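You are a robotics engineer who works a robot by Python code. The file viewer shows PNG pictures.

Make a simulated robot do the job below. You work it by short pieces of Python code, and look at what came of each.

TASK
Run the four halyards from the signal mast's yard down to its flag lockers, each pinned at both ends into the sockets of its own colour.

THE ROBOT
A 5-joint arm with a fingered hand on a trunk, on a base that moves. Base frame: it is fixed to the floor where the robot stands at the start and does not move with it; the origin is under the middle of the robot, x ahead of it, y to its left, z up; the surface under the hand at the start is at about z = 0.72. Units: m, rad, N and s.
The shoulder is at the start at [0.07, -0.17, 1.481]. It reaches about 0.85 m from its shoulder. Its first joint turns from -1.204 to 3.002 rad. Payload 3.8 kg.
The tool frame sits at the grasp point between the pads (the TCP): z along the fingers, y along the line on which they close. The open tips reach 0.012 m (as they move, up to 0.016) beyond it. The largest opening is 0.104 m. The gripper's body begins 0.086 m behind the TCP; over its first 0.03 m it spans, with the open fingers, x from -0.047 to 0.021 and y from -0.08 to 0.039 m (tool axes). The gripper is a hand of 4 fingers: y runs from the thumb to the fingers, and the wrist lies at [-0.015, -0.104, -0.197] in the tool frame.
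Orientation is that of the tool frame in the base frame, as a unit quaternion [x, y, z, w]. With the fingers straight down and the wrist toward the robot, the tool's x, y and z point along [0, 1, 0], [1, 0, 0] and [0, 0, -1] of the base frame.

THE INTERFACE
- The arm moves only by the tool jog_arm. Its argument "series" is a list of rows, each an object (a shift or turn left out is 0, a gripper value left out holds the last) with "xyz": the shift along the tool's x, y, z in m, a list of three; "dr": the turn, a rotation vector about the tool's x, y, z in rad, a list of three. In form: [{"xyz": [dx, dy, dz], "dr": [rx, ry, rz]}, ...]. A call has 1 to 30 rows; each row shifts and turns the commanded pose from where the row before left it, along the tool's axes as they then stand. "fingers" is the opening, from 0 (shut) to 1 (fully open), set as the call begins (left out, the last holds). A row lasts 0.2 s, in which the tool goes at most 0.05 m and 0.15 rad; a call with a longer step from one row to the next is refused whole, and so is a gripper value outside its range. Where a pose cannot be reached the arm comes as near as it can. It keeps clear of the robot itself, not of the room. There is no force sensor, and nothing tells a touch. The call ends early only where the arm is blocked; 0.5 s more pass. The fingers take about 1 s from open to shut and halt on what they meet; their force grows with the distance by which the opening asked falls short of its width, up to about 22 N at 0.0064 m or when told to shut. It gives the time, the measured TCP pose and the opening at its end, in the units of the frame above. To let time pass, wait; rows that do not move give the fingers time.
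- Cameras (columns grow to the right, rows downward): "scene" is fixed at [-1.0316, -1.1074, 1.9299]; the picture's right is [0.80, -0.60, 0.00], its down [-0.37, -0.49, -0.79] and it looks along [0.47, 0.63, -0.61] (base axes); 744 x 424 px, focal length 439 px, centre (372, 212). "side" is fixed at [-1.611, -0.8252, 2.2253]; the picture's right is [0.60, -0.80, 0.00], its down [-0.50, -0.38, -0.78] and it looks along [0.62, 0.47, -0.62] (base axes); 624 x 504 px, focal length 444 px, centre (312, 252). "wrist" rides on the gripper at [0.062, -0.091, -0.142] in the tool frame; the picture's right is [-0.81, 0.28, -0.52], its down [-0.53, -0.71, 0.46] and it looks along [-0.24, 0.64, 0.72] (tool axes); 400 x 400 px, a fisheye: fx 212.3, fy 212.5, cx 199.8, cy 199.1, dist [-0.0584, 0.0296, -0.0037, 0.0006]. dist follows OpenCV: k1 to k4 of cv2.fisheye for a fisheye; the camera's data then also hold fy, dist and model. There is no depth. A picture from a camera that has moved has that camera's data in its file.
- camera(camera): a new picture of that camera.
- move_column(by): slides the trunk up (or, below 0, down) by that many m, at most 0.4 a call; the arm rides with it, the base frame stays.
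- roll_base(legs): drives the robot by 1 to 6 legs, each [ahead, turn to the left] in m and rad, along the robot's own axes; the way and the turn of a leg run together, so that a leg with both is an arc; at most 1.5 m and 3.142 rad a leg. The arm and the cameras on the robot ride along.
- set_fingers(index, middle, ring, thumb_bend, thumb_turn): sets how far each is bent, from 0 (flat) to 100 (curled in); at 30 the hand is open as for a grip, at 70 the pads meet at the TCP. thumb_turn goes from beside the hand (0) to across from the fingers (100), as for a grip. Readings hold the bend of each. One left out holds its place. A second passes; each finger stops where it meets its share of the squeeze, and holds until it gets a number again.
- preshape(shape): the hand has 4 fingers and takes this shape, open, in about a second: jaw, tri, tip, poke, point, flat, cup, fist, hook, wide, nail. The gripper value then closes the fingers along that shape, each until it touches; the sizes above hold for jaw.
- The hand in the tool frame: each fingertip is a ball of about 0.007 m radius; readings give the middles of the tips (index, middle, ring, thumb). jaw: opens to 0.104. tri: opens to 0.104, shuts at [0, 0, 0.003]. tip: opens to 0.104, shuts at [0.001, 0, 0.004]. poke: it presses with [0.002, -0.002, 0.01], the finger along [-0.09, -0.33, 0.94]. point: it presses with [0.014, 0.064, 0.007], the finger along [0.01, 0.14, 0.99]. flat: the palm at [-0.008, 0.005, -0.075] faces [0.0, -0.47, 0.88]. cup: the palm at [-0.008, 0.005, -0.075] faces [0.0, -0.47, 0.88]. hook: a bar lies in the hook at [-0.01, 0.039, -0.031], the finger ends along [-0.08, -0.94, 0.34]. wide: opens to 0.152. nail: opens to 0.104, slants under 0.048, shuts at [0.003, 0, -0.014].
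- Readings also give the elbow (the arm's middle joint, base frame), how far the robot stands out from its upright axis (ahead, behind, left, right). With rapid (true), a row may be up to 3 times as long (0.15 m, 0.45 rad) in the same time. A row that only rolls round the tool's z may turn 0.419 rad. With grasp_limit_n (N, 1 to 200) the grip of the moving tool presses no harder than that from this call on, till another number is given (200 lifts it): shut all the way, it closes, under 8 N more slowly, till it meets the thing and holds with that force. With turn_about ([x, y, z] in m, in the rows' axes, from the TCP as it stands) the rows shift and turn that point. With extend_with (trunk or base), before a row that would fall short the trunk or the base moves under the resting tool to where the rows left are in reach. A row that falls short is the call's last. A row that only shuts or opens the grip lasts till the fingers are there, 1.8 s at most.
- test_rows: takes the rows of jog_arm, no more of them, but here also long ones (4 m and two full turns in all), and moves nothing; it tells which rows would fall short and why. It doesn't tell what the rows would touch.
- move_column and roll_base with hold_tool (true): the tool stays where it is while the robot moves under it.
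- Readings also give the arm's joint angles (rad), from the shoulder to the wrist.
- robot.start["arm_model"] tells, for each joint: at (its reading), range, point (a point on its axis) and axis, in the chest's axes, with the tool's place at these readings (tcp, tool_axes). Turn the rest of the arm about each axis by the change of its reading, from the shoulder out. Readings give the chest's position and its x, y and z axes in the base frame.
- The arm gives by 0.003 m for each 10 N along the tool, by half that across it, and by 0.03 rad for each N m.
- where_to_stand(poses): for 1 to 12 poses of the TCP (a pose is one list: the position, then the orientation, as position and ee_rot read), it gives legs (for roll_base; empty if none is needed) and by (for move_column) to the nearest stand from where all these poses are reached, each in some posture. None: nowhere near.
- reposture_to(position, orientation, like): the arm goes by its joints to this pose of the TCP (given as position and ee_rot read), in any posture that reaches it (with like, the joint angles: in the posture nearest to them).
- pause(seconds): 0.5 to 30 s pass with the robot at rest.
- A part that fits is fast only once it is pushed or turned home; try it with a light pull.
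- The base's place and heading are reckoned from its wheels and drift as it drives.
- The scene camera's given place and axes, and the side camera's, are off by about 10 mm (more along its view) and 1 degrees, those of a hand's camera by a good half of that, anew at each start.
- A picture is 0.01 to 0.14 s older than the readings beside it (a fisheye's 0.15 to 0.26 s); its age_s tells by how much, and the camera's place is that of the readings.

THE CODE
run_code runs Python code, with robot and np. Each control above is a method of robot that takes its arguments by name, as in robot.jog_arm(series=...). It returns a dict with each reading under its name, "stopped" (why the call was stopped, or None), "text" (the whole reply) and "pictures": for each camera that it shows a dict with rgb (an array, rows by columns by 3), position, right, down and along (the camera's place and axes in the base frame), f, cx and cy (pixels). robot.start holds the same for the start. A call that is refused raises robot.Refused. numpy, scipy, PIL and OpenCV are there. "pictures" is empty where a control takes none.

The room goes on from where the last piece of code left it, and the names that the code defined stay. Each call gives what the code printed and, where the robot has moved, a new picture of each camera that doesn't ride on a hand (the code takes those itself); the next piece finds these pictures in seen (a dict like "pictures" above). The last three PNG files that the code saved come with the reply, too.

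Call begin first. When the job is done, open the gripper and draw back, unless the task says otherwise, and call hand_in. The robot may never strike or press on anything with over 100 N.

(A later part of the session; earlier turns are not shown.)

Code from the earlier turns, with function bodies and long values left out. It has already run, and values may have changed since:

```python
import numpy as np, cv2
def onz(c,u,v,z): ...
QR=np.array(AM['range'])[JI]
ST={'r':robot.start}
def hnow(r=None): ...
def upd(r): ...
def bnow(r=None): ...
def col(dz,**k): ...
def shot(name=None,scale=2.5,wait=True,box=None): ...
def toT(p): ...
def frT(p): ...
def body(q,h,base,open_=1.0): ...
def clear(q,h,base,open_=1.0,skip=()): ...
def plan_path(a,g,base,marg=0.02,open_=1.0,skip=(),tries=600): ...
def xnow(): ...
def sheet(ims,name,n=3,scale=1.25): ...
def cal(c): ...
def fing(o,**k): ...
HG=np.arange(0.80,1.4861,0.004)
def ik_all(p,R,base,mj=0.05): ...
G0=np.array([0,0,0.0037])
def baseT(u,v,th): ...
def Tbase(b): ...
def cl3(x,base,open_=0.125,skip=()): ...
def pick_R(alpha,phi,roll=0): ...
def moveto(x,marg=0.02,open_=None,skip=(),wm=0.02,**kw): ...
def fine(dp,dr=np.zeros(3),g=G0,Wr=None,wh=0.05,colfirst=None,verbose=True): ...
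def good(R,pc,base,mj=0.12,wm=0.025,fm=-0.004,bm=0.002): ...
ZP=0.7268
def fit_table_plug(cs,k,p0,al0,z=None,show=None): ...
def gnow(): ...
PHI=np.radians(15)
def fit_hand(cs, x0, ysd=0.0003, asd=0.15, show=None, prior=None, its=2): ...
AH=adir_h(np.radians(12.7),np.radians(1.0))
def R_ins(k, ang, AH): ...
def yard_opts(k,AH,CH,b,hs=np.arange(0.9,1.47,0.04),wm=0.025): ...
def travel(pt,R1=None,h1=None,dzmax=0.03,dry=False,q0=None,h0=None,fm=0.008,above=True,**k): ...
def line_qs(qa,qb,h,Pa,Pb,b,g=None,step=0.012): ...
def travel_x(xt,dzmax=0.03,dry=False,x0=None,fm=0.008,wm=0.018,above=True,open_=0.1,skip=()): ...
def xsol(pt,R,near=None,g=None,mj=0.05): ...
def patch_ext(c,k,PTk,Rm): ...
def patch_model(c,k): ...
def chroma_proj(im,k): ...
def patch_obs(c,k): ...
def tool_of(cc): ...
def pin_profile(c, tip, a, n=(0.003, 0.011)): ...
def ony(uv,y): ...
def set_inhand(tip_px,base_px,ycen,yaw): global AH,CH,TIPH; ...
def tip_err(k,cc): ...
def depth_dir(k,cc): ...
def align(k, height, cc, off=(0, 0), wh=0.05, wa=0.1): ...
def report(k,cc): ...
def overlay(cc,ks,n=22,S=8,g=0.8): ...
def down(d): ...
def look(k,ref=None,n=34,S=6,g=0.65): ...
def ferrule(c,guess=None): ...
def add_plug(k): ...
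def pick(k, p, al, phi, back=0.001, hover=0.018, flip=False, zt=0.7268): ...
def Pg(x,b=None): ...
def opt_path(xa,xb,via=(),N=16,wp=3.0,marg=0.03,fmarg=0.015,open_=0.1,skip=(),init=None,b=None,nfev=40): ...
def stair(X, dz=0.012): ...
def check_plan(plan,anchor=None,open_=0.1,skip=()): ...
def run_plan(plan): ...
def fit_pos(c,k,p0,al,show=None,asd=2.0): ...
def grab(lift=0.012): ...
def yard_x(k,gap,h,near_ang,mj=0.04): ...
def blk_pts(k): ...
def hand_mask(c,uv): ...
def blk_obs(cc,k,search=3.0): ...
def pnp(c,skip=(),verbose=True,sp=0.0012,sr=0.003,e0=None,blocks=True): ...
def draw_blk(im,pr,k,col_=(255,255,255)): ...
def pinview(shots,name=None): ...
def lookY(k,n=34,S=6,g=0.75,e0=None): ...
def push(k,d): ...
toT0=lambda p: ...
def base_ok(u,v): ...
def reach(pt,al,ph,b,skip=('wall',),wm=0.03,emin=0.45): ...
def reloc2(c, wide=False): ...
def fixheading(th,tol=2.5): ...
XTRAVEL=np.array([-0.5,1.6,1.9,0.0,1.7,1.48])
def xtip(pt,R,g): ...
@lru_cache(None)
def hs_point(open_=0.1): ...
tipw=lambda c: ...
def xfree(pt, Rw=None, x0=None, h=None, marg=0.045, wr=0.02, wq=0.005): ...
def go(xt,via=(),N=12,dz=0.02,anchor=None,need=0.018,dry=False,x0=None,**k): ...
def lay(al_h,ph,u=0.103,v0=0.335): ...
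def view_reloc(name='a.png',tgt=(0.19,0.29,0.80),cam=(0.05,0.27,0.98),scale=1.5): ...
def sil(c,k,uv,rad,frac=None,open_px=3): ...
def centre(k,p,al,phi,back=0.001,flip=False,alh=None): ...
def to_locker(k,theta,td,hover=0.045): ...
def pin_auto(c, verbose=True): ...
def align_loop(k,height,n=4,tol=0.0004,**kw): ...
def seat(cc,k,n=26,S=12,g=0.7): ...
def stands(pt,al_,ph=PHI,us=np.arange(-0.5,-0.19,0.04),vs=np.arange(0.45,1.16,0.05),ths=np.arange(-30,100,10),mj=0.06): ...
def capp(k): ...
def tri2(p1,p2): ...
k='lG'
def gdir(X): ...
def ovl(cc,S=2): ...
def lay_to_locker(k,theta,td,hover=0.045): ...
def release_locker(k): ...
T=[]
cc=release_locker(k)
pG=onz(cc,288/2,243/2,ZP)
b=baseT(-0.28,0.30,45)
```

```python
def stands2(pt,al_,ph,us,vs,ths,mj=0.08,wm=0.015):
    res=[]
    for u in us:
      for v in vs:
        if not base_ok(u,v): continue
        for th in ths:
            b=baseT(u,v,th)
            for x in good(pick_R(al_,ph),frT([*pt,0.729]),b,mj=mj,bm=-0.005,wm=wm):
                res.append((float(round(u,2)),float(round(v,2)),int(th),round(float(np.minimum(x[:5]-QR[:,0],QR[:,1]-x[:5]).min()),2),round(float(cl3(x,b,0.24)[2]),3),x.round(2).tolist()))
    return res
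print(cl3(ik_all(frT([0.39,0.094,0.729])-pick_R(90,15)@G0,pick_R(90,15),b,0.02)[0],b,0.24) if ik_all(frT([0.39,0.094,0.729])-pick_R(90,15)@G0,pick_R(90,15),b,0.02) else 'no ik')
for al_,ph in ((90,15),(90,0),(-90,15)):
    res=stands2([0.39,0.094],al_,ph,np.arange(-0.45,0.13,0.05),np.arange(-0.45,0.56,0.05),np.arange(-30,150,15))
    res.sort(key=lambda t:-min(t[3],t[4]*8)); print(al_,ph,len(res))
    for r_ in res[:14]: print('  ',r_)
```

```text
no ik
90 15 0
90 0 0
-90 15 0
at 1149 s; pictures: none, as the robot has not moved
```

```python
b=baseT(-0.28,0.30,45); print(b,Tbase(b))
for pt in ([0.46,0.1],[0.43,0.094],[0.39,0.094],[0.103,0.1],[0.085,0.065]):
    for al_ in (80,90,100,115):
        R=pick_R(al_,13); xs=ik_all(frT([*pt,0.729])-R@G0,R,b,0.0)
        print(pt,al_,[(x.round(2).tolist(),np.round(cl3(x,b,0.24),3).tolist()) for x in xs])
```

```text
[-0.01   -0.3965  0.6361] [-0.28  0.3  45.  ]
[0.46, 0.1] 80 [([-0.85, 1.53, 1.22, 0.04, 2.52, 1.11], [0.002, 0.007, 0.051, 0.333])]
[0.46, 0.1] 90 [([-0.82, 1.53, 1.13, 0.25, 2.39, 1.1], [0.002, 0.007, 0.061, 0.333])]
[0.46, 0.1] 100 [([-0.81, 1.56, 1.02, 0.48, 2.29, 1.08], [0.002, 0.007, 0.068, 0.334])]
[0.46, 0.1] 115 [([-0.81, 1.64, 0.85, 0.83, 2.18, 1.02], [0.002, 0.007, 0.063, 0.333])]
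[0.43, 0.094] 80 [([-0.81, 1.42, 1.27, -0.01, 2.4, 1.15], [0.002, 0.007, 0.06, 0.33])]
[0.43, 0.094] 90 [([-0.8, 1.43, 1.18, 0.2, 2.29, 1.14], [0.002, 0.007, 0.073, 0.33])]
[0.43, 0.094] 100 [([-0.81, 1.47, 1.09, 0.41, 2.2, 1.12], [0.002, 0.007, 0.081, 0.332])]
[0.43, 0.094] 115 [([-0.82, 1.55, 0.94, 0.74, 2.09, 1.07], [0.002, 0.007, 0.082, 0.334])]
[0.39, 0.094] 80 [([-0.76, 1.26, 1.32, -0.07, 2.24, 1.19], [0.002, 0.007, 0.065, 0.317])]
[0.39, 0.094] 90 [([-0.78, 1.3, 1.24, 0.13, 2.15, 1.18], [0.002, 0.007, 0.068, 0.321])]
[0.39, 0.094] 100 [([-0.8, 1.35, 1.17, 0.33, 2.08, 1.16], [0.002, 0.007, 0.074, 0.325])]
[0.39, 0.094] 115 [([-0.83, 1.44, 1.05, 0.63, 1.98, 1.12], [0.002, 0.007, 0.087, 0.331])]
[0.103, 0.1] 80 []
[0.103, 0.1] 90 [([-0.35, 0.4, 0.44, 0.63, 1.21, 1.46], [0.002, 0.007, 0.112, 0.125])]
[0.103, 0.1] 100 [([-0.69, 0.54, 1.04, 0.39, 1.26, 1.39], [0.002, 0.007, 0.113, 0.168])]
[0.103, 0.1] 115 [([-0.93, 0.76, 1.36, 0.37, 1.29, 1.31], [0.002, 0.007, 0.115, 0.228])]
[0.085, 0.065] 80 []
[0.085, 0.065] 90 [([-0.38, 0.41, 0.34, 0.74, 1.23, 1.45], [0.002, 0.007, 0.116, 0.13])]
[0.085, 0.065] 100 [([-0.69, 0.53, 0.9, 0.53, 1.25, 1.39], [0.002, 0.007, 0.118, 0.165])]
[0.085, 0.065] 115 [([-0.94, 0.73, 1.24, 0.5, 1.26, 1.32], [0.002, 0.007, 0.124, 0.22])]
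at 1149 s; pictures: none, as the robot has not moved
```

```python
for pt,al_ in (([0.39,0.094],90),([0.085,0.065],115)):
    R=pick_R(al_,15); 
    for x in ik_all(frT([*pt,0.729])-R@G0,R,b,0.04): print(x.round(2),np.round(cl3(x,b),4),np.round(cl3(x,b,0.24),4))
    print(good(R,frT([*pt,0.729]),b,mj=0.04,bm=-0.005,wm=0.015))
```

```text
[]
[]
at 1149 s; pictures: none, as the robot has not moved
```

```python
for ph in (12,13,14,15):
    for mj in (0.0,0.04):
        R=pick_R(90,ph); print(ph,mj,[x.round(2).tolist() for x in ik_all(frT([0.39,0.094,0.729])-R@G0,R,b,mj)])
print(b,QR,HG[[0,-1]],len(HG))
```

```text
12 0.0 [[-0.19, 0.85, 1.38, -1.13, 0.79, 1.22]]
12 0.04 [[-0.19, 0.85, 1.38, -1.13, 0.79, 1.22]]
13 0.0 [[-0.78, 1.3, 1.24, 0.13, 2.15, 1.18]]
13 0.04 [[-0.78, 1.3, 1.24, 0.13, 2.15, 1.18]]
14 0.0 [[-0.2, 0.98, 0.44, 1.29, 2.45, 1.09]]
14 0.04 [[-0.2, 0.98, 0.44, 1.29, 2.45, 1.09]]
15 0.0 []
15 0.04 []
[-0.01   -0.3965  0.6361] [[-1.1519  2.9671]
 [-0.4014  2.5656]
 [ 0.0349  2.5133]
 [-2.0071  2.0071]
 [-3.002   3.002 ]] [0.8   1.484] 172
at 1149 s; pictures: none, as the robot has not moved
```

```python
print(PHI)
for st in ((-0.28,0.30,45),(-0.3246,0.429,24),(-0.30,0.30,25),(-0.30,0.36,30)):
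    b=baseT(*st); print(st)
    for ph in (12,15):
        o=good(pick_R(90,np.radians(ph)),frT([0.39,0.094,0.729]),b,mj=0.04,bm=-0.005,wm=0.015); print(' ',ph,[(x.round(2).tolist(),np.round(cl3(x,b,0.24),3).tolist()) for x in o])
    for al_ in (105,115,125):
        o=good(pick_R(al_,PHI),frT([0.085,0.065,0.729]),b,bm=-0.005); print('  lay',al_,[x.round(2).tolist() for x in o])
    for al_ in (85,90,95,100):
        o=good(pick_R(al_,PHI),frT([0.085,0.29,0.729]),b,mj=0.04,bm=-0.005,wm=0.015); print('  repick',al_,[x.round(2).tolist() for x in o])
```

```text
0.2617993877991494
(-0.28, 0.3, 45)
  12 [([-0.93, 1.46, 1.39, -0.14, 2.21, 1.17], [0.002, 0.013, 0.044, 0.331])]
  15 [([-0.89, 1.41, 1.36, -0.08, 2.19, 1.18], [0.002, 0.012, 0.053, 0.329])]
  lay 105 [[-0.67, 0.51, 0.93, 0.39, 1.06, 1.41]]
  lay 115 [[-0.87, 0.65, 1.22, 0.34, 1.08, 1.36]]
  lay 125 [[-0.99, 0.77, 1.35, 0.36, 1.07, 1.32]]
  repick 85 []
  repick 90 []
  repick 95 []
  repick 100 []
(-0.3246, 0.429, 24)
  12 [([-0.95, 2.01, 1.15, 0.32, 2.47, 1.01], [0.002, 0.013, 0.038, 0.311])]
  15 [([-0.91, 1.99, 1.13, 0.38, 2.48, 0.99], [0.002, 0.012, 0.047, 0.312])]
  lay 105 [[-0.94, 1.15, 1.41, 0.28, 1.43, 1.25]]
  lay 115 [[-0.99, 1.24, 1.39, 0.41, 1.38, 1.23]]
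  lay 125 []
  repick 85 []
  repick 90 [[-0.87, 1.31, 2.42, -0.91, 1.8, 1.11]]
  repick 95 [[-0.88, 1.32, 2.37, -0.8, 1.74, 1.12]]
  repick 100 [[-0.9, 1.34, 2.33, -0.7, 1.69, 1.12]]
(-0.3, 0.3, 25)
  12 [([-0.97, 2.16, 1.53, -0.09, 2.63, 1.04], [0.002, 0.013, 0.043, 0.298])]
  15 [([-0.92, 2.12, 1.53, -0.04, 2.62, 1.03], [0.002, 0.012, 0.053, 0.3])]
  lay 105 [[-0.94, 1.05, 1.85, -0.16, 1.35, 1.24]]
  lay 115 [[-1.0, 1.18, 1.84, -0.04, 1.33, 1.22]]
  lay 125 []
  repick 85 []
  repick 90 []
  repick 95 []
  repick 100 []
(-0.3, 0.36, 30)
  12 [([-0.96, 1.87, 1.38, 0.02, 2.42, 1.08], [0.002, 0.013, 0.041, 0.321])]
  15 [([-0.92, 1.84, 1.37, 0.08, 2.41, 1.07], [0.002, 0.012, 0.051, 0.323])]
  lay 105 [[-0.92, 0.92, 1.48, 0.15, 1.28, 1.29]]
  lay 115 [[-0.99, 1.04, 1.5, 0.25, 1.26, 1.27]]
  lay 125 []
  repick 85 []
  repick 90 [[-0.7, 0.58, 2.35, -1.01, 1.13, 1.17]]
  repick 95 []
  repick 100 []
at 1149 s; pictures: none, as the robot has not moved
```

```python
p=frT([0.39,0.094,ZP]); b=bnow()
xg=good(pick_R(90,PHI),np.r_[p[:2],0.729],b,mj=0.04,bm=-0.005,wm=0.015)[0]
for dz in (0,0.02,0.04,0.06,0.1): print(dz,np.round(cl3(xg+[0,0,0,0,0,dz],b,0.24),3),clear(xg[:5],xg[5]+dz,b,0.24))
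W=plan_path(xnow(),xg+[0,0,0,0,0,0.04],b,0.035,0.24,()); print(None if W is None else np.round(W,2))
```

```text
0 [0.002 0.013 0.047 0.312] (0.002, 'table', 0)
0.02 [0.021 0.033 0.041 0.312] (0.0207, 'board', 12)
0.04 [0.036 0.053 0.027 0.312] (0.0267, 'byB', 33)
0.06 [0.054 0.056 0.007 0.312] (0.0074, 'byB', 33)
0.1 [ 0.077  0.037 -0.015  0.312] (-0.015, 'rods', 33)
[[-0.5   1.6   1.9   0.    1.7   1.48]
 [-0.5   1.6   1.9   0.    1.7   1.48]
 [-0.71  1.71  1.12 -0.07  2.25  1.48]
 [-0.71  1.71  1.12 -0.07  2.25  1.04]
 [-0.91  1.99  1.14  0.37  2.48  1.04]
 [-0.91  1.99  1.14  0.37  2.48  1.04]]
at 1149 s; pictures: none, as the robot has not moved
```

```python
x=xg; P_,r__=body(x[:5],x[5],b,0.24); print(len(P_)); print(np.c_[np.arange(len(P_)),toT(P_).round(3),r__][-17:])
```

```text
47
[[30.     0.365  0.054  0.818  0.036]
 [31.     0.33   0.044  0.846  0.045]
 [32.     0.286  0.029  0.901  0.055]
 [33.     0.3    0.123  0.864  0.022]
 [34.     0.3    0.09   0.869  0.022]
 [35.    -0.191  0.303  0.996  0.065]
 [36.    -0.142  0.256  1.008  0.065]
 [37.    -0.094  0.21   1.021  0.065]
 [38.    -0.046  0.164  1.033  0.065]
 [39.     0.003  0.117  1.046  0.065]
 [40.     0.051  0.071  1.058  0.065]
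 [41.     0.051  0.071  1.058  0.065]
 [42.     0.098  0.062  1.027  0.06 ]
 [43.     0.145  0.054  0.995  0.055]
 [44.     0.192  0.046  0.964  0.05 ]
 [45.     0.239  0.037  0.933  0.05 ]
 [46.     0.286  0.029  0.901  0.055]]
at 1149 s; pictures: none, as the robot has not moved
```

```python
fing(0.24,grasp_limit_n=5)
xo=xsol([0.39,0.02,0.765],pick_R(90,PHI),near=xg); print(xo,np.round(cl3(xo,b,0.24),3))
ok=moveto(xo,marg=0.04); print(ok)
c=shot('w.png',2); cc=cal(c)
```

```text
[-0.9038  1.9421  0.855   0.6576  2.4278  0.99  ] [0.038 0.048 0.073 0.316]
True
at 1160 s; pictures: scene, side, w.png
```

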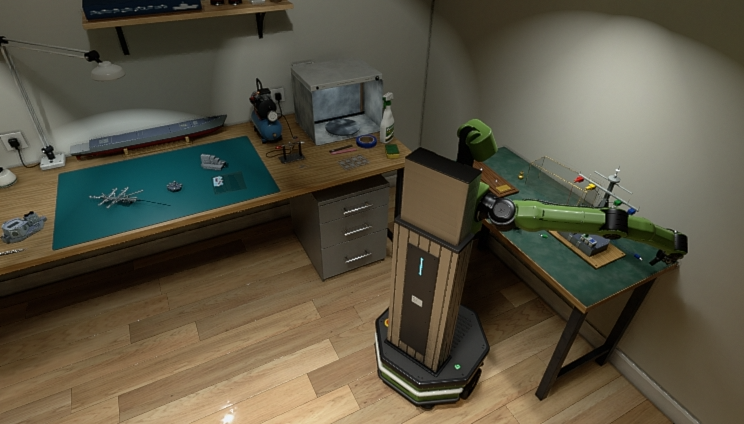

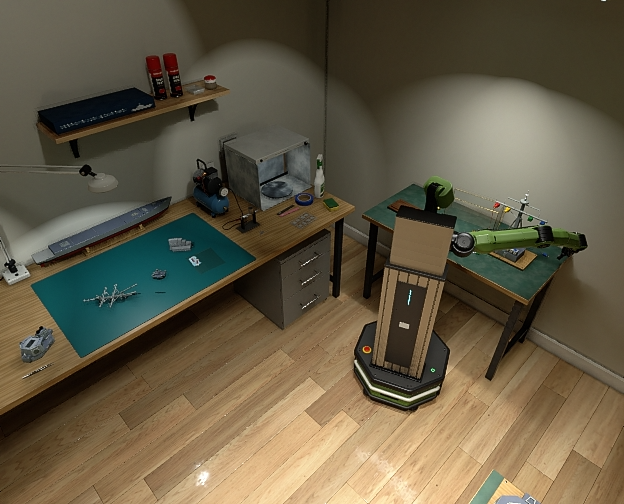

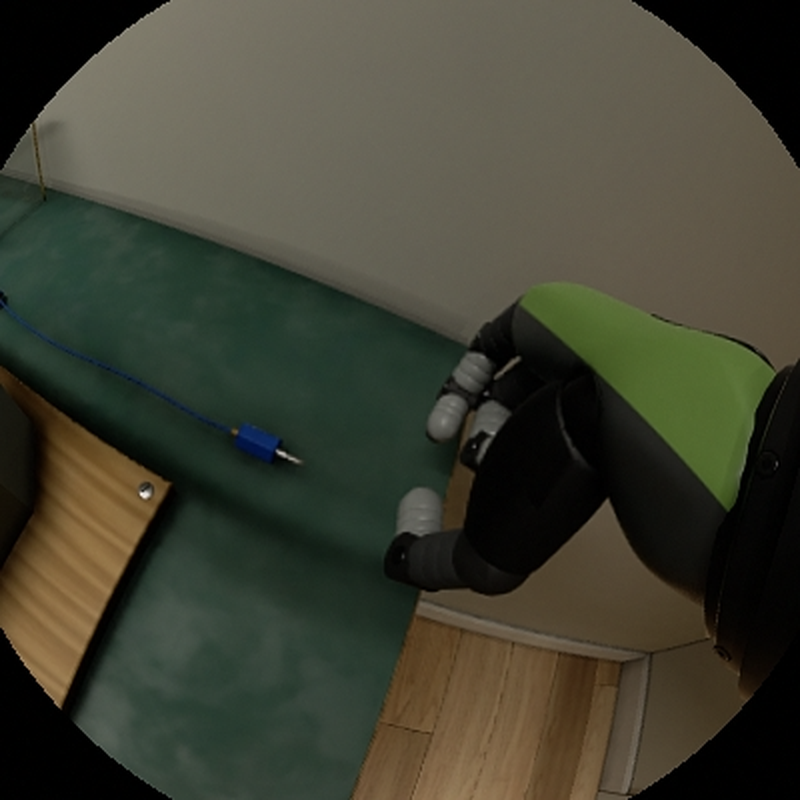

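```python
p0=onz(cc,258/2,443/2,ZP); T=[]; p,al=fit_table_plug([cc],'B',p0,-90,z=ZP,show=T); print(toT(p0),toT(onz(cc,172/2,483/2,0.733)))
a_=onz(cc,301/2,463/2,ZP); b_=onz(cc,234/2,432/2,ZP); d_=toT(a_)-toT(b_); print(np.degrees(np.arctan2(d_[1],d_[0])))
xg=good(pick_R(al+180,PHI),np.r_[p[:2],0.729],b,mj=0.04,bm=-0.005,wm=0.015)[0]; print(xg,np.round(cl3(xg,b,0.24),3))
print(go(xg+[0,0,0,0,0,0.018],N=6,need=0.012,open_=0.24,fmarg=0.015))
c=shot('w.png',2); sheet(T,'fit.png',1,1)
```

```text
plug [0.3864 0.093  0.7269] alpha -87.6 res 0.23
[0.3867 0.0921 0.7269] [0.3477 0.1154 0.7331]
-89.23846916221027
[-0.8934  1.9786  1.1295  0.4109  2.4319  0.9928] [0.002 0.013 0.052 0.313]
plan: legs 4 clear [0.008 0.018 0.045 0.313] box [0.386 0.021 0.735] [0.392 0.093 0.768] 
NOT CLEAR
False
at 1161 s; pictures: scene, side, w.png, fit.png
```

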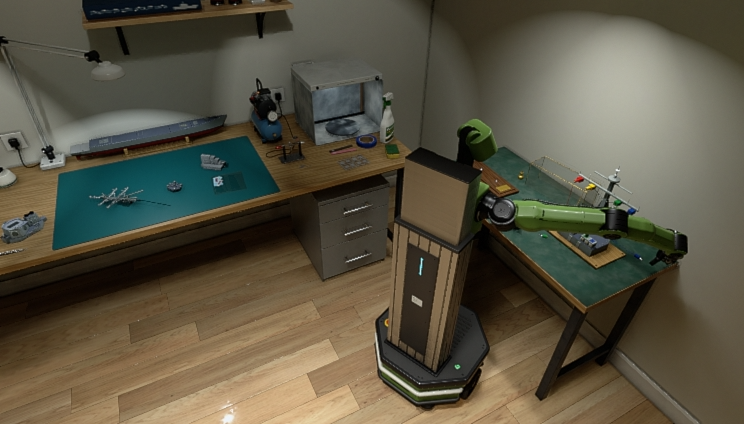

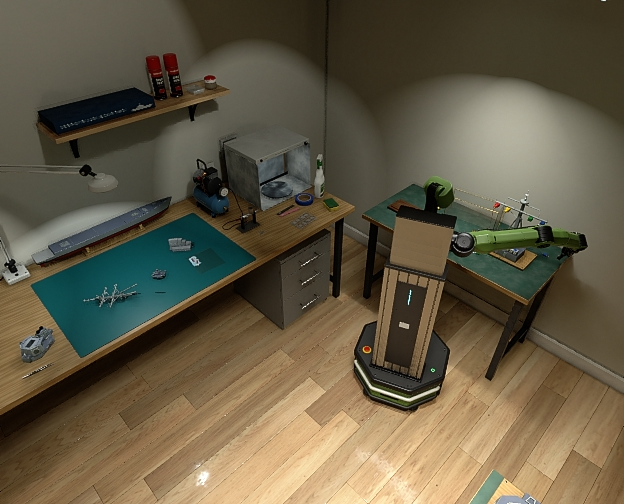

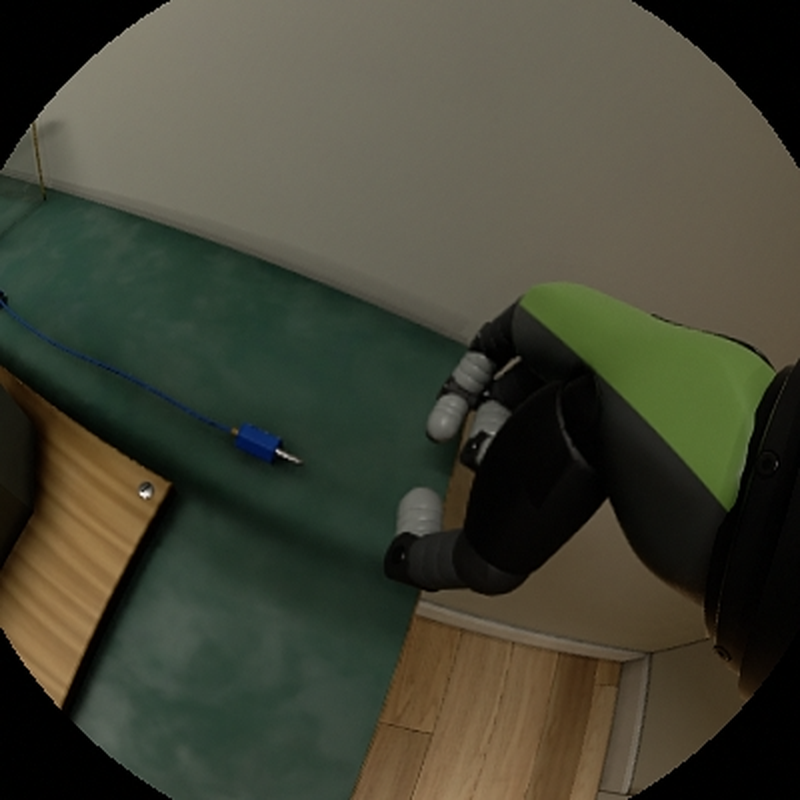

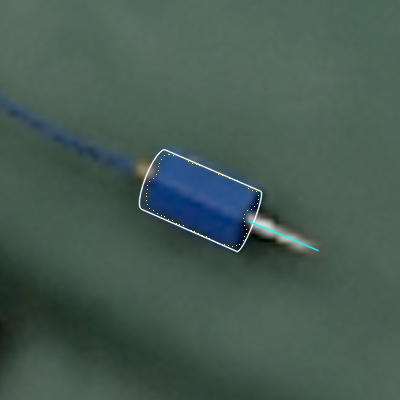

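```python
al=-88.5
xg=good(pick_R(al+180,PHI),np.r_[p[:2],0.729],b,mj=0.04,bm=-0.005,wm=0.015)[0]
ok=go(xg+[0,0,0,0,0,0.024],N=6,dz=0.006,need=0.012,open_=0.24,fmarg=0.02); print(ok)
if ok:
    T=[]; p,c=centre('B',p,al,PHI,back=0.0,flip=True,alh=al+180); sheet(T,'fit.png',3,1)
```

```text
plan: legs 6 clear [0.025 0.037 0.038 0.313] box [0.386 0.021 0.753] [0.392 0.093 0.777] 
True
plug [0.3881 0.0916 0.7269] alpha -88.5 hand minus plug [-2.1  0.5 26.5]
plug [0.3883 0.0916 0.7269] alpha -87.6 hand minus plug [-0.3  0.7 10.2]
at 1169 s; pictures: scene, side, fit.png
```

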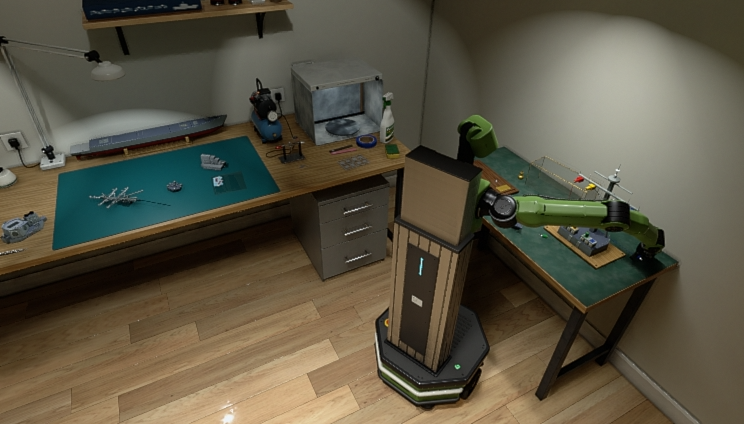

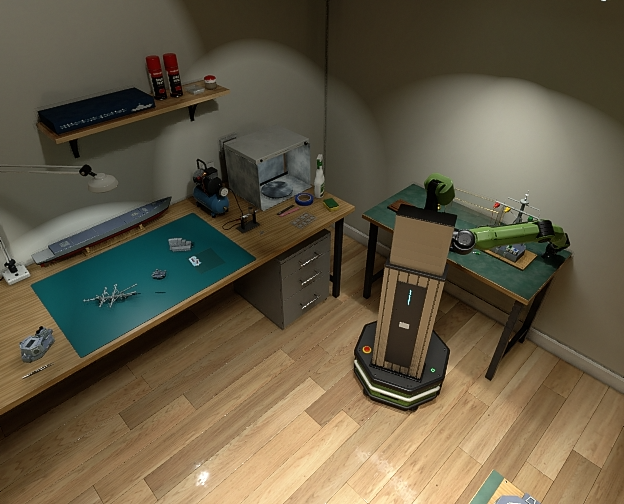

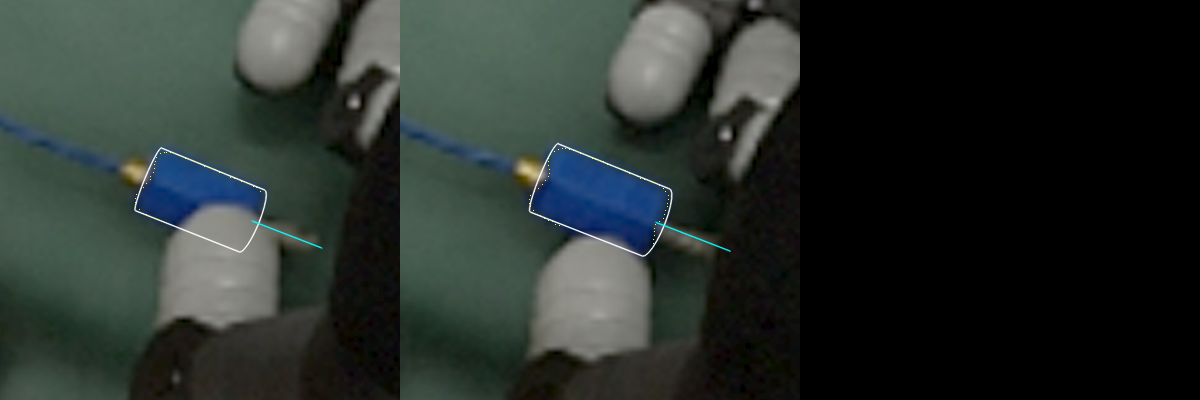

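```python
T=[]; print(grab()); sheet(T,'fit.png',3,1); print(ST['r']['width'])
x1=xsol([0.39,0.03,0.775],pick_R(90,PHI)); print(x1,np.round(cl3(x1,b,0.1),3))
for dz in (0.05,0.1,0.15,0.2,0.27): print(dz,np.round(cl3(x1+[0,0,0,0,0,dz],b,0.1),3))
go(x1,N=6,dz=0.006,need=0.012,fmarg=0.02,dry=True)
```

```text
touch w 0.0249 tips [ 0.0021  0.0196 -0.0135  0.0019 -0.0192 -0.0149] g [0.3865 0.092  0.7288] 0.7285 h 0.9933
shut w 0.0081 tips [ 0.0025  0.0101 -0.0123  0.0035 -0.0136 -0.0163] g [0.3863 0.0921 0.7288] 0.7285 h 0.9932
up w 0.0061 tips [ 0.0042  0.0091 -0.0125  0.0032 -0.0131 -0.0147] g [0.3876 0.0921 0.7472] 0.7463 h 1.0124
True
0.0061
[-0.9043  1.9508  0.8947  0.6177  2.4366  1.0056] [0.048 0.058 0.058 0.315]
0.05 [0.091 0.095 0.032 0.315]
0.1 [0.091 0.093 0.037 0.315]
0.15 [0.091 0.097 0.06  0.315]
0.2 [0.091 0.097 0.1   0.315]
0.27 [0.091 0.097 0.164 0.315]
plan: legs 4 clear [0.02  0.031 0.045 0.312] box [0.387 0.03  0.747] [0.39  0.091 0.776]
at 1176 s; pictures: scene, side, fit.png
```

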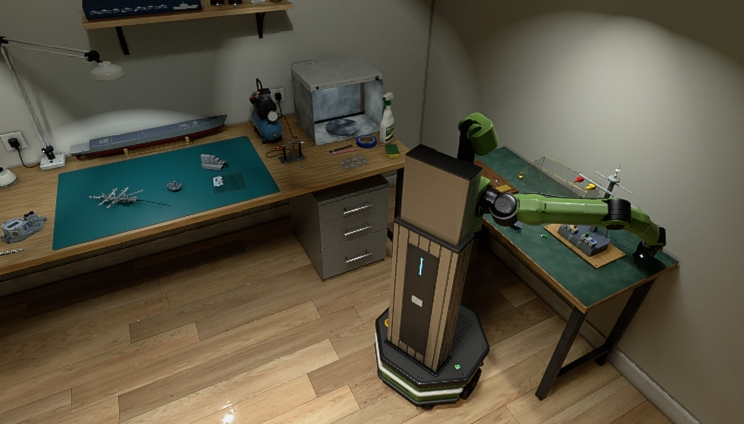

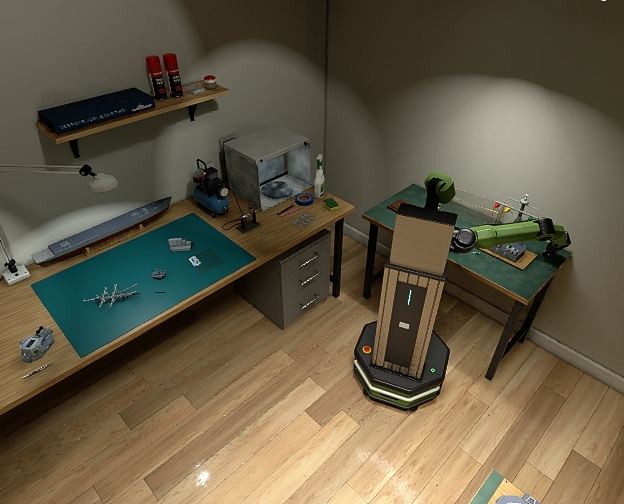

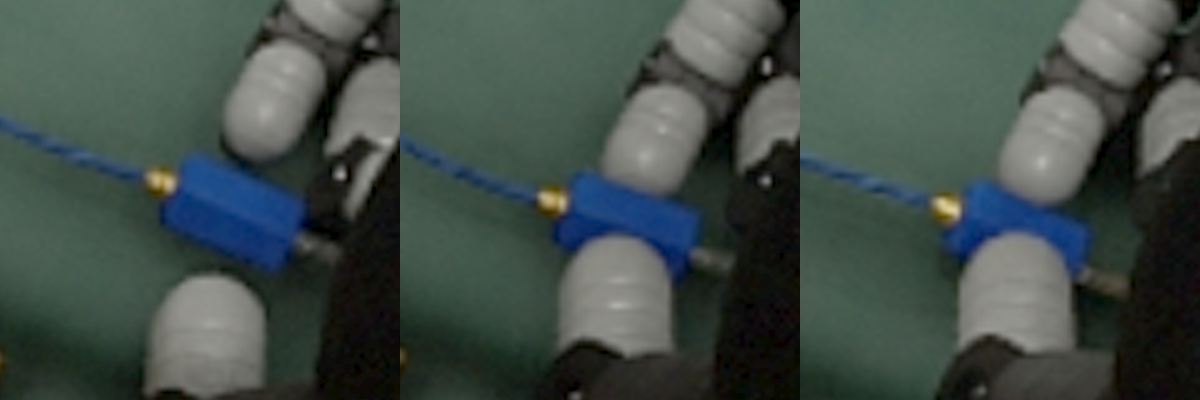

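```python
ok=go(x1,N=6,dz=0.006,need=0.012,fmarg=0.02); print(ok)
if ok:
    for d in (0.05,0.05,0.04,0.03,0.02,0.02,0.02,0.02,0.02): col(d)
    upd(robot.pause(seconds=2)); print(gnow(),ST['r']['width']); c=shot('w.png',2)
```

```text
plan: legs 4 clear [0.02  0.031 0.045 0.312] box [0.387 0.03  0.747] [0.39  0.091 0.776] 
True
[0.3913 0.0309 1.0437] 0.0052
at 1192 s; pictures: scene, side, w.png
```

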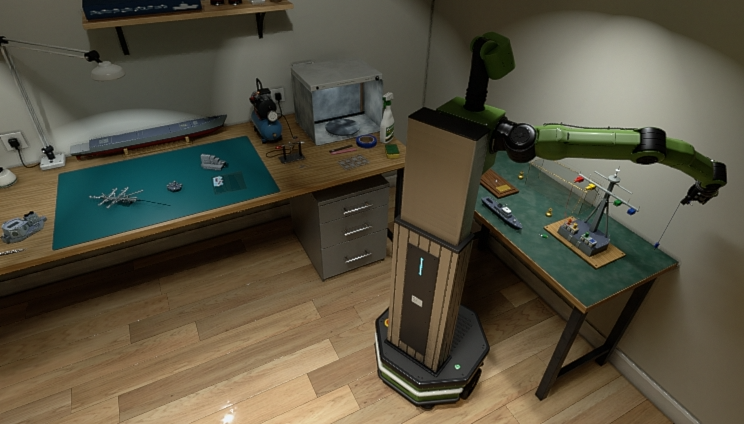

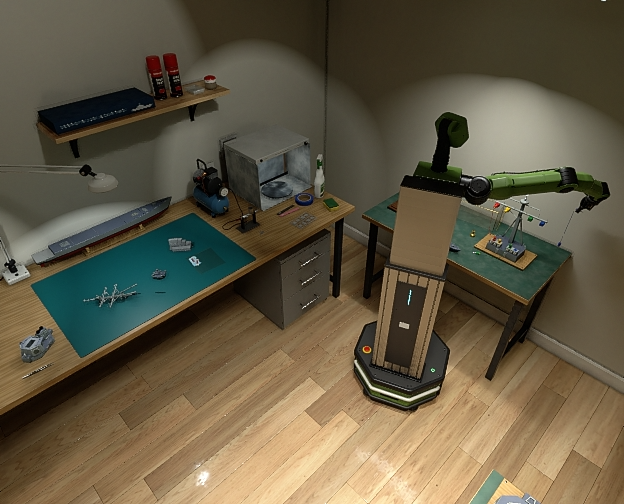

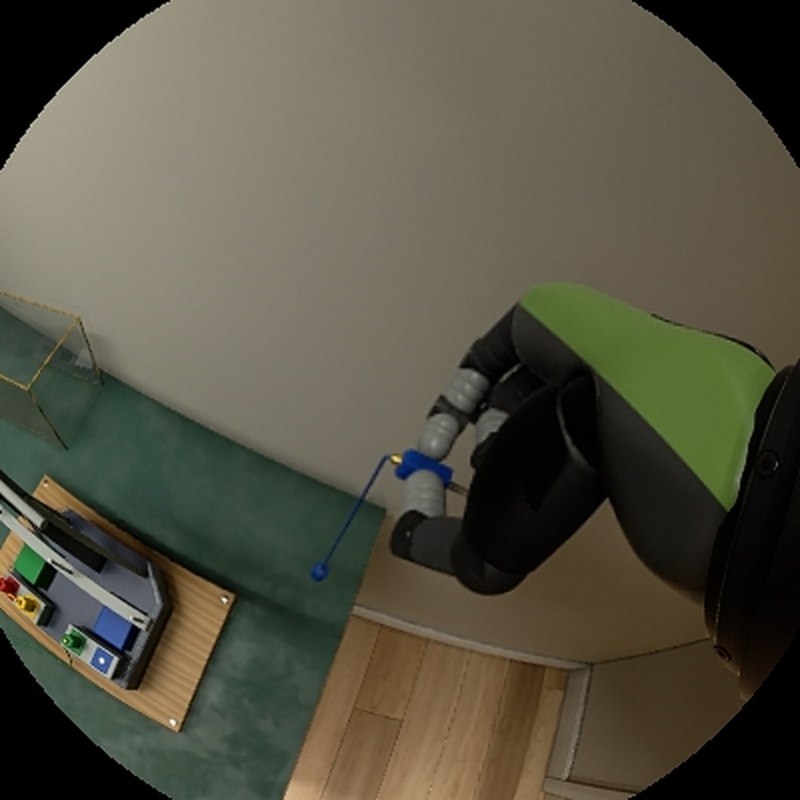

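```python
xa=xfree([0.11,0.05,1.04],pick_R(105,PHI),h=1.45)
ok=go(xa,via=[[0.30,0.02,1.05]],N=14,dz=0.015); print(ok)
if ok:
    xb_=xfree([0.085,0.295,1.03],pick_R(110,PHI),h=1.42)
    ok=go(xb_,N=12,dz=0.015); print(ok); upd(robot.pause(seconds=4))
c=shot('w.png',2); print(gnow(),ST['r']['width'])
```

```text
xfree [-1.03  1.42  1.22  0.77  1.74  1.48] [0.11  0.05  1.039] att 18.0 [0.149 0.157 0.297 0.33 ]
plan: legs 14 clear [0.087 0.097 0.156 0.315] box [0.11  0.021 1.03 ] [0.392 0.05  1.071] 
True
xfree [-0.93  1.42  2.14 -0.25  1.65  1.44] [0.085 0.295 1.03 ] att 9.0 [0.141 0.136 0.235 0.179]
plan: legs 6 clear [0.138 0.131 0.233 0.179] box [0.085 0.049 1.014] [0.109 0.295 1.045] 
True
[0.0861 0.2931 1.0303] 0.0049
at 1231 s; pictures: scene, side, w.png
```

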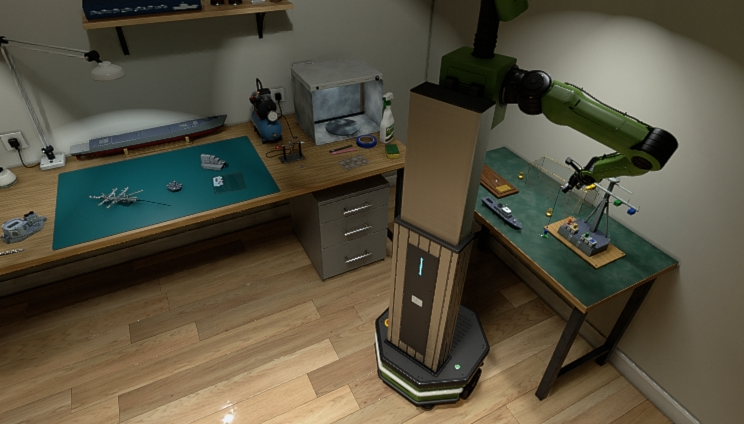

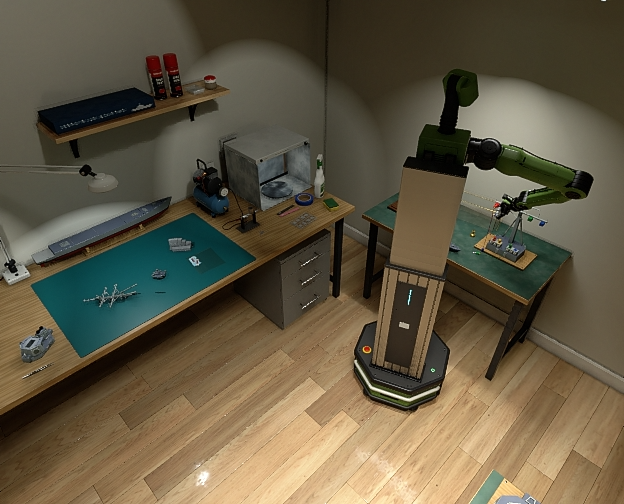

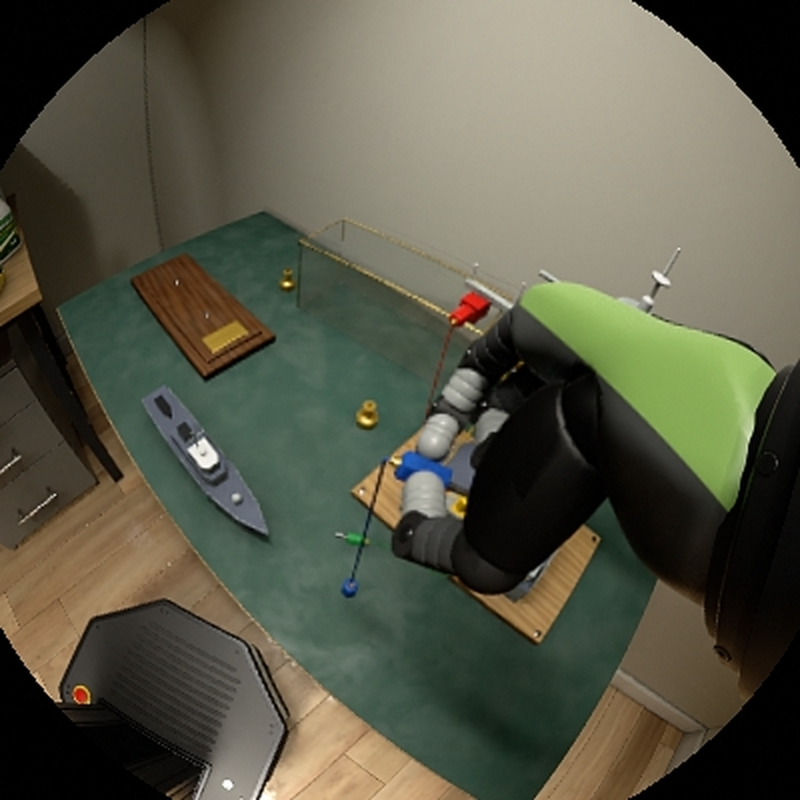

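```python
print(lay(108,PHI,u=0.085,v0=0.297)); c=shot('w.png',2); print(gnow(),ST['r']['width'])
```

```text
xfree [-0.98  1.29  1.92 -0.21  1.53  1.39] [0.085 0.202 0.92 ] att 2.0 [0.137 0.129 0.231 0.219]
plan: legs 2 clear [0.117 0.12  0.225 0.18 ] box [0.085 0.202 0.925] [0.085 0.295 0.99 ] 
plan: legs 12 clear [0.027 0.037 0.147 0.218] box [0.084 0.063 0.754] [0.086 0.202 0.922] 
True
[0.0833 0.0624 0.7706] 0.0249
at 1256 s; pictures: scene, side, w.png
```

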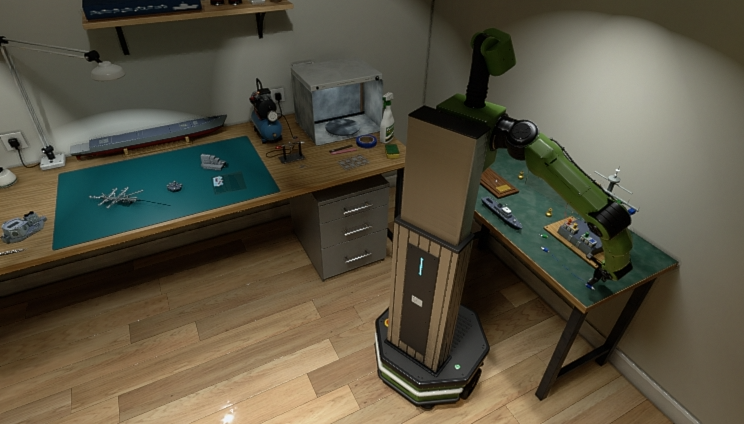

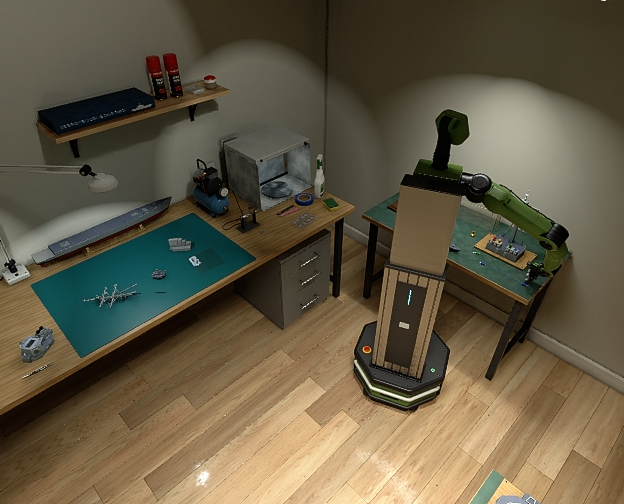

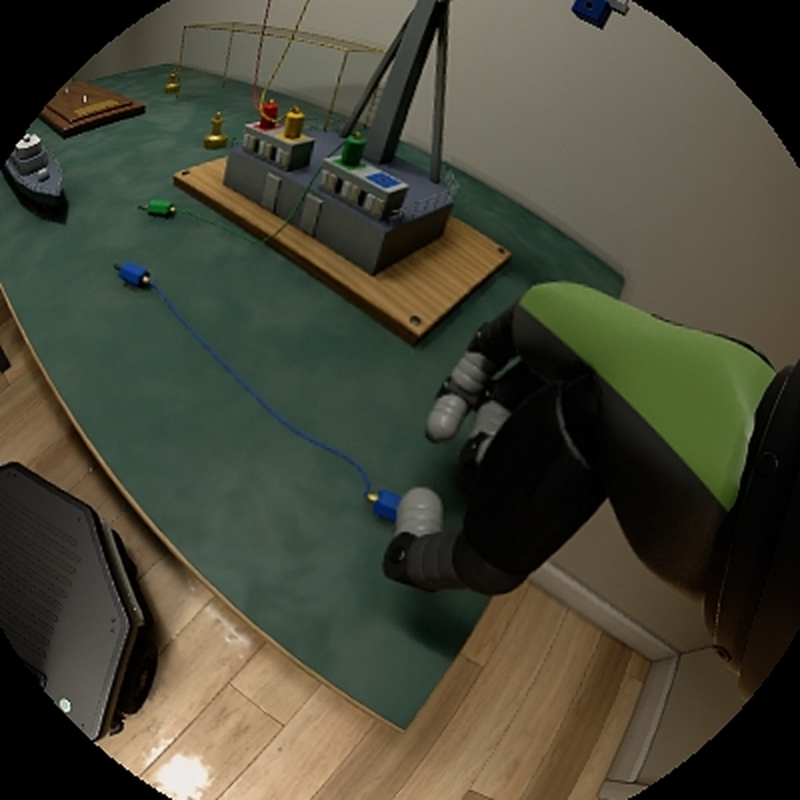

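```python
cc=cal(c); p0=onz(cc,133/2,274/2,ZP); T=[]; p,al=fit_table_plug([cc],'B',p0,95,z=ZP,show=T)
a_=onz(cc,114/2,266/2,ZP); b_=onz(cc,148/2,281/2,ZP); d_=toT(a_)-toT(b_); print(toT(p0),np.degrees(np.arctan2(d_[1],d_[0])))
pg,alg=fit_table_plug([cc],'G',onz(cc,160/2,208/2,ZP),125,z=ZP,show=T); sheet(T,'fit.png',2,1)
for a in (al-5,al,al+5): print(round(a),[x.round(2) for x in good(pick_R(a,PHI),np.r_[p[:2],0.729],bnow(),mj=0.04,bm=-0.005,wm=0.015)])
```

```text
plug [0.0821 0.2856 0.7269] alpha 104.2 res 0.21
[0.0818 0.2863 0.7269] 106.78777969342607
plug [0.14   0.3553 0.7269] alpha 117.5 res 0.21
99 [array([-0.9 ,  1.3 ,  2.32, -0.7 ,  1.67,  1.13])]
104 [array([-0.91,  1.34,  2.28, -0.6 ,  1.64,  1.13])]
109 [array([-0.93,  1.39,  2.25, -0.51,  1.61,  1.14])]
at 1256 s; pictures: fit.png
```

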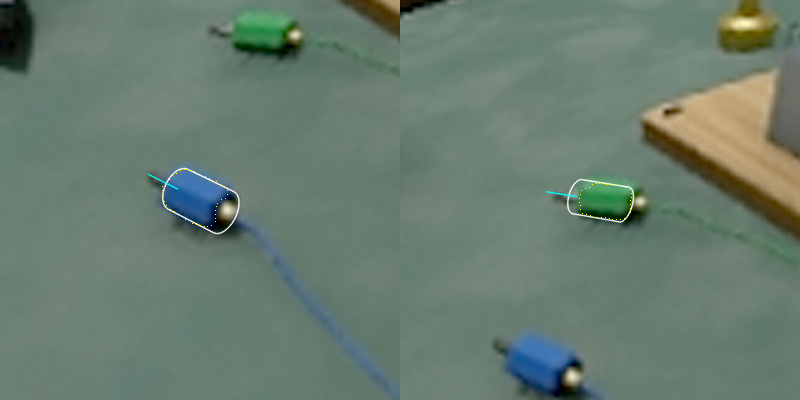

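```python
col(0.03); xg=pick('B',p,105,PHI); print(xg)
if xg is not None:
    T=[]; p,c=centre('B',p,105,PHI,back=0.001); sheet(T,'fit.png',3,1)
```

```text
[-0.914   1.3479  2.2753 -0.5896  1.6291  1.1349]
plug [0.0807 0.2833 0.7269] alpha 109.9 hand minus plug [ 0.4  0.3 17.7]
plug [0.0809 0.2818 0.7269] alpha 110.7 hand minus plug [ 0.5 -1.3 10. ]
at 1264 s; pictures: scene, side, fit.png
```

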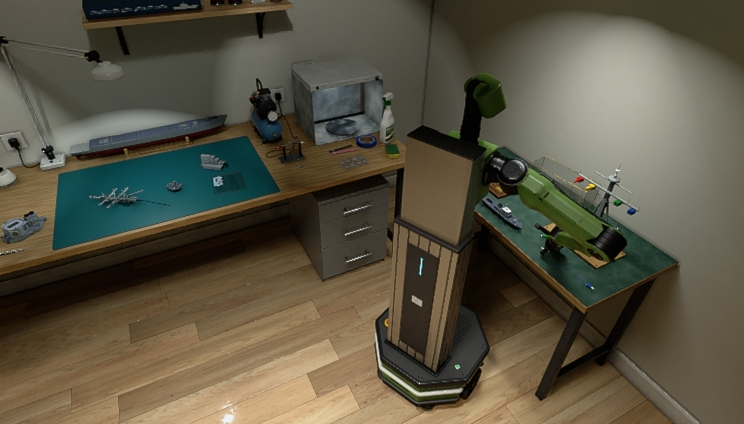

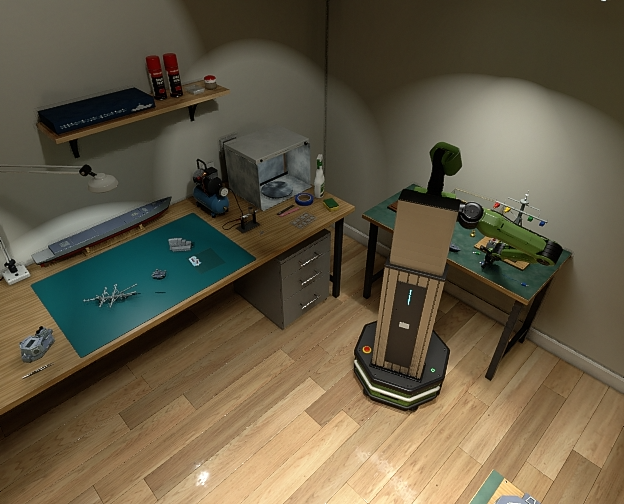

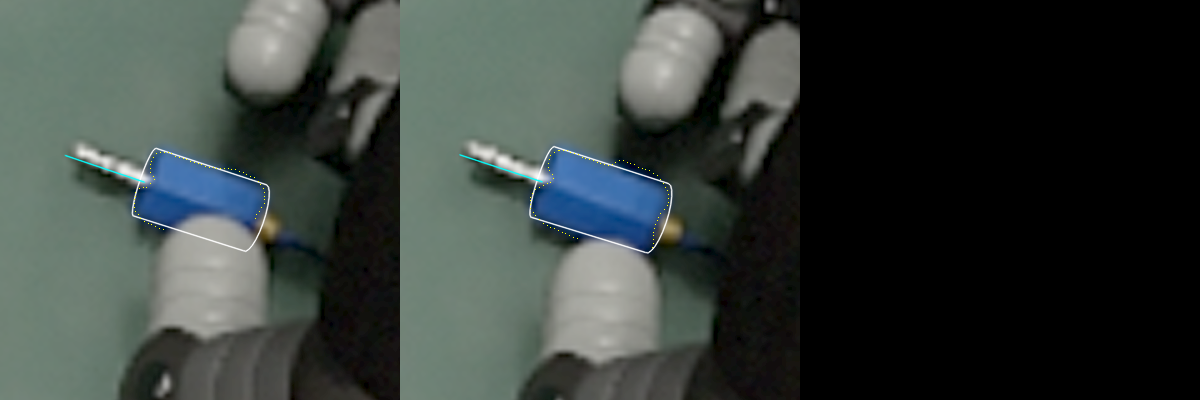

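```python
T=[]; p,c=centre('B',p,108,PHI,back=0.001); T=[]; print(grab()); sheet(T,'fit.png',3,1); print(ST['r']['width'])
```

```text
plug [0.081  0.282  0.7269] alpha 112.4 hand minus plug [ 0.4 -1.5 10. ]
plug [0.0809 0.2847 0.7269] alpha 111.6 hand minus plug [ 0.5 -0.6 10.2]
touch w 0.025 tips [ 0.002   0.0194 -0.0139  0.0024 -0.0204 -0.0158] g [0.0802 0.2831 0.7274] 0.7277 h 1.1378
shut w 0.0088 tips [ 0.0035  0.0102 -0.014   0.0033 -0.0134 -0.0159] g [0.0801 0.283  0.7273] 0.7276 h 1.1378
up w 0.0052 tips [ 0.0032  0.0089 -0.0129  0.002  -0.0129 -0.0149] g [0.0817 0.2833 0.7471] 0.7472 h 1.1577
True
0.0052
at 1273 s; pictures: scene, side, fit.png
```

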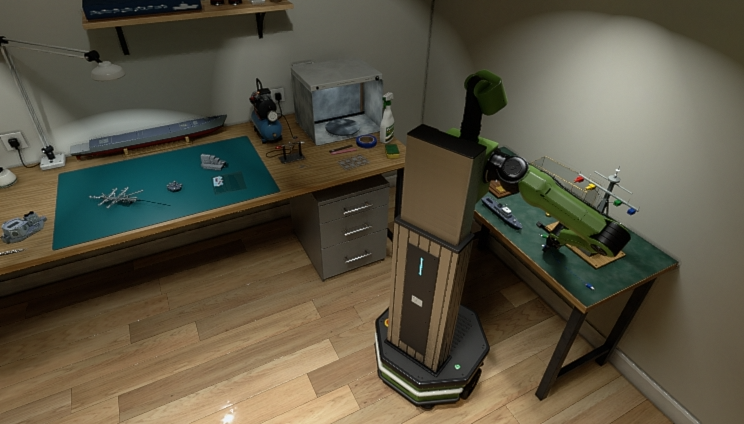

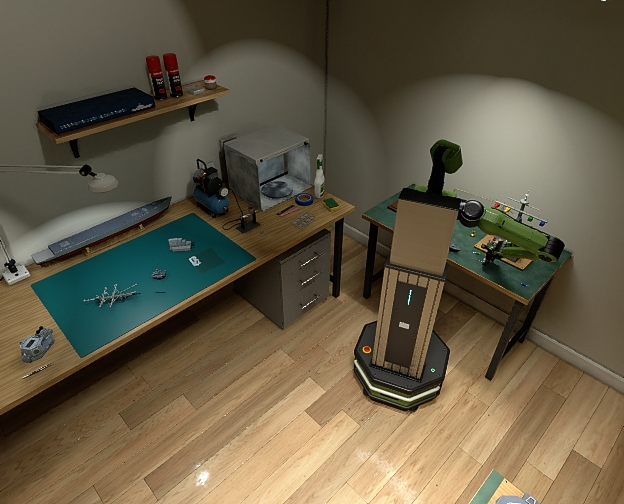

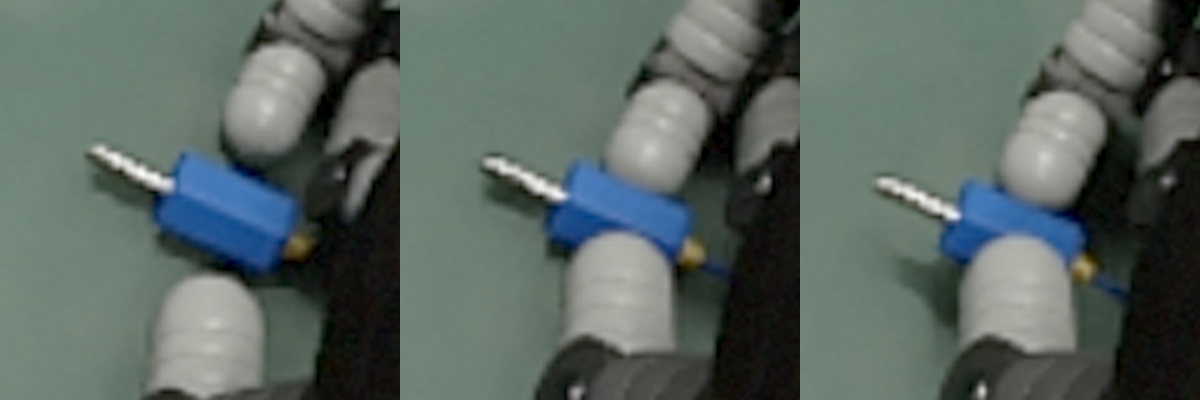

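```python
k='lB'; td=np.array([0.072,0.328]); col(0.04)
xa=xfree([0.085,0.20,0.90],pick_R(105,PHI),h=hnow()+0.16)
ok=go(xa,via=[list(gnow()+[0,-0.01,0.04])],N=8)
xb_=xfree([0.085,0.19,1.04],pick_R(110,PHI),h=1.47); ok=ok and go(xb_,N=8,dz=0.015)
xc=xsol([*td,1.025],R_ins(k,45,AH),near=np.array([-0.7,1.35,2.15,0.45,-0.65,1.3])); print(ok,xc)
X=opt_path(xnow(),xc,via=[[0.085,0.26,1.05]],N=16); print(np.c_[gdir(X),X].round(2)); pl=stair(X); check_plan(pl); c=shot('w.png',1.5)
```

```text
xfree [-0.96  1.25  1.96 -0.3   1.53  1.37] [0.085 0.2   0.9  ] att 3.0 [0.133 0.132 0.229 0.211]
plan: legs 10 clear [0.055 0.065 0.176 0.161] box [0.082 0.2   0.782] [0.085 0.283 0.908] 
xfree [-1.04  1.5   2.19 -0.8   1.65  1.48] [0.085 0.191 1.039] att 22.0 [0.153 0.163 0.268 0.19 ]
plan: legs 8 clear [0.133 0.134 0.231 0.19 ] box [0.083 0.191 0.899] [0.085 0.202 1.025] 
True [-0.893   1.2553  1.9759  0.6801 -0.8044  1.37  ]
[[ 0.08  0.11  0.99 -1.04  1.49  2.19 -0.8   1.65  1.48]
 [ 0.1   0.11  0.99 -1.03  1.5   2.18 -0.73  1.5   1.48]
 [ 0.12  0.11  0.99 -1.02  1.5   2.18 -0.66  1.35  1.48]
 [ 0.14  0.1   0.98 -1.01  1.5   2.17 -0.58  1.2   1.48]
 [ 0.17  0.09  0.98 -1.    1.49  2.16 -0.5   1.05  1.48]
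 [ 0.2   0.07  0.98 -1.    1.49  2.15 -0.42  0.9   1.48]
 [ 0.23  0.04  0.97 -0.99  1.48  2.14 -0.33  0.76  1.48]
 [ 0.27  0.01  0.96 -0.98  1.46  2.12 -0.24  0.62  1.48]
 [ 0.33 -0.03  0.94 -0.97  1.44  2.1  -0.15  0.47  1.48]
 [ 0.39 -0.06  0.92 -0.97  1.43  2.09 -0.06  0.33  1.47]
 [ 0.46 -0.08  0.88 -0.96  1.41  2.07  0.04  0.19  1.47]
 [ 0.54 -0.1   0.84 -0.95  1.39  2.05  0.13  0.05  1.46]
 [ 0.63 -0.11  0.77 -0.95  1.36  2.04  0.22 -0.09  1.45]
 [ 0.71 -0.11  0.69 -0.94  1.34  2.02  0.32 -0.24  1.44]
 [ 0.79 -0.09  0.6  -0.93  1.32  2.01  0.41 -0.38  1.42]
 [ 0.87 -0.07  0.49 -0.92  1.3   1.99  0.5  -0.52  1.41]
 [ 0.93 -0.03  0.36 -0.91  1.28  1.98  0.59 -0.66  1.39]
 [ 0.98  0.03  0.22 -0.89  1.26  1.98  0.68 -0.8   1.37]]
plan: legs 10 clear [0.146 0.15  0.205 0.173] box [0.072 0.19  1.012] [0.087 0.328 1.055]
at 1305 s; pictures: scene, side, w.png
```

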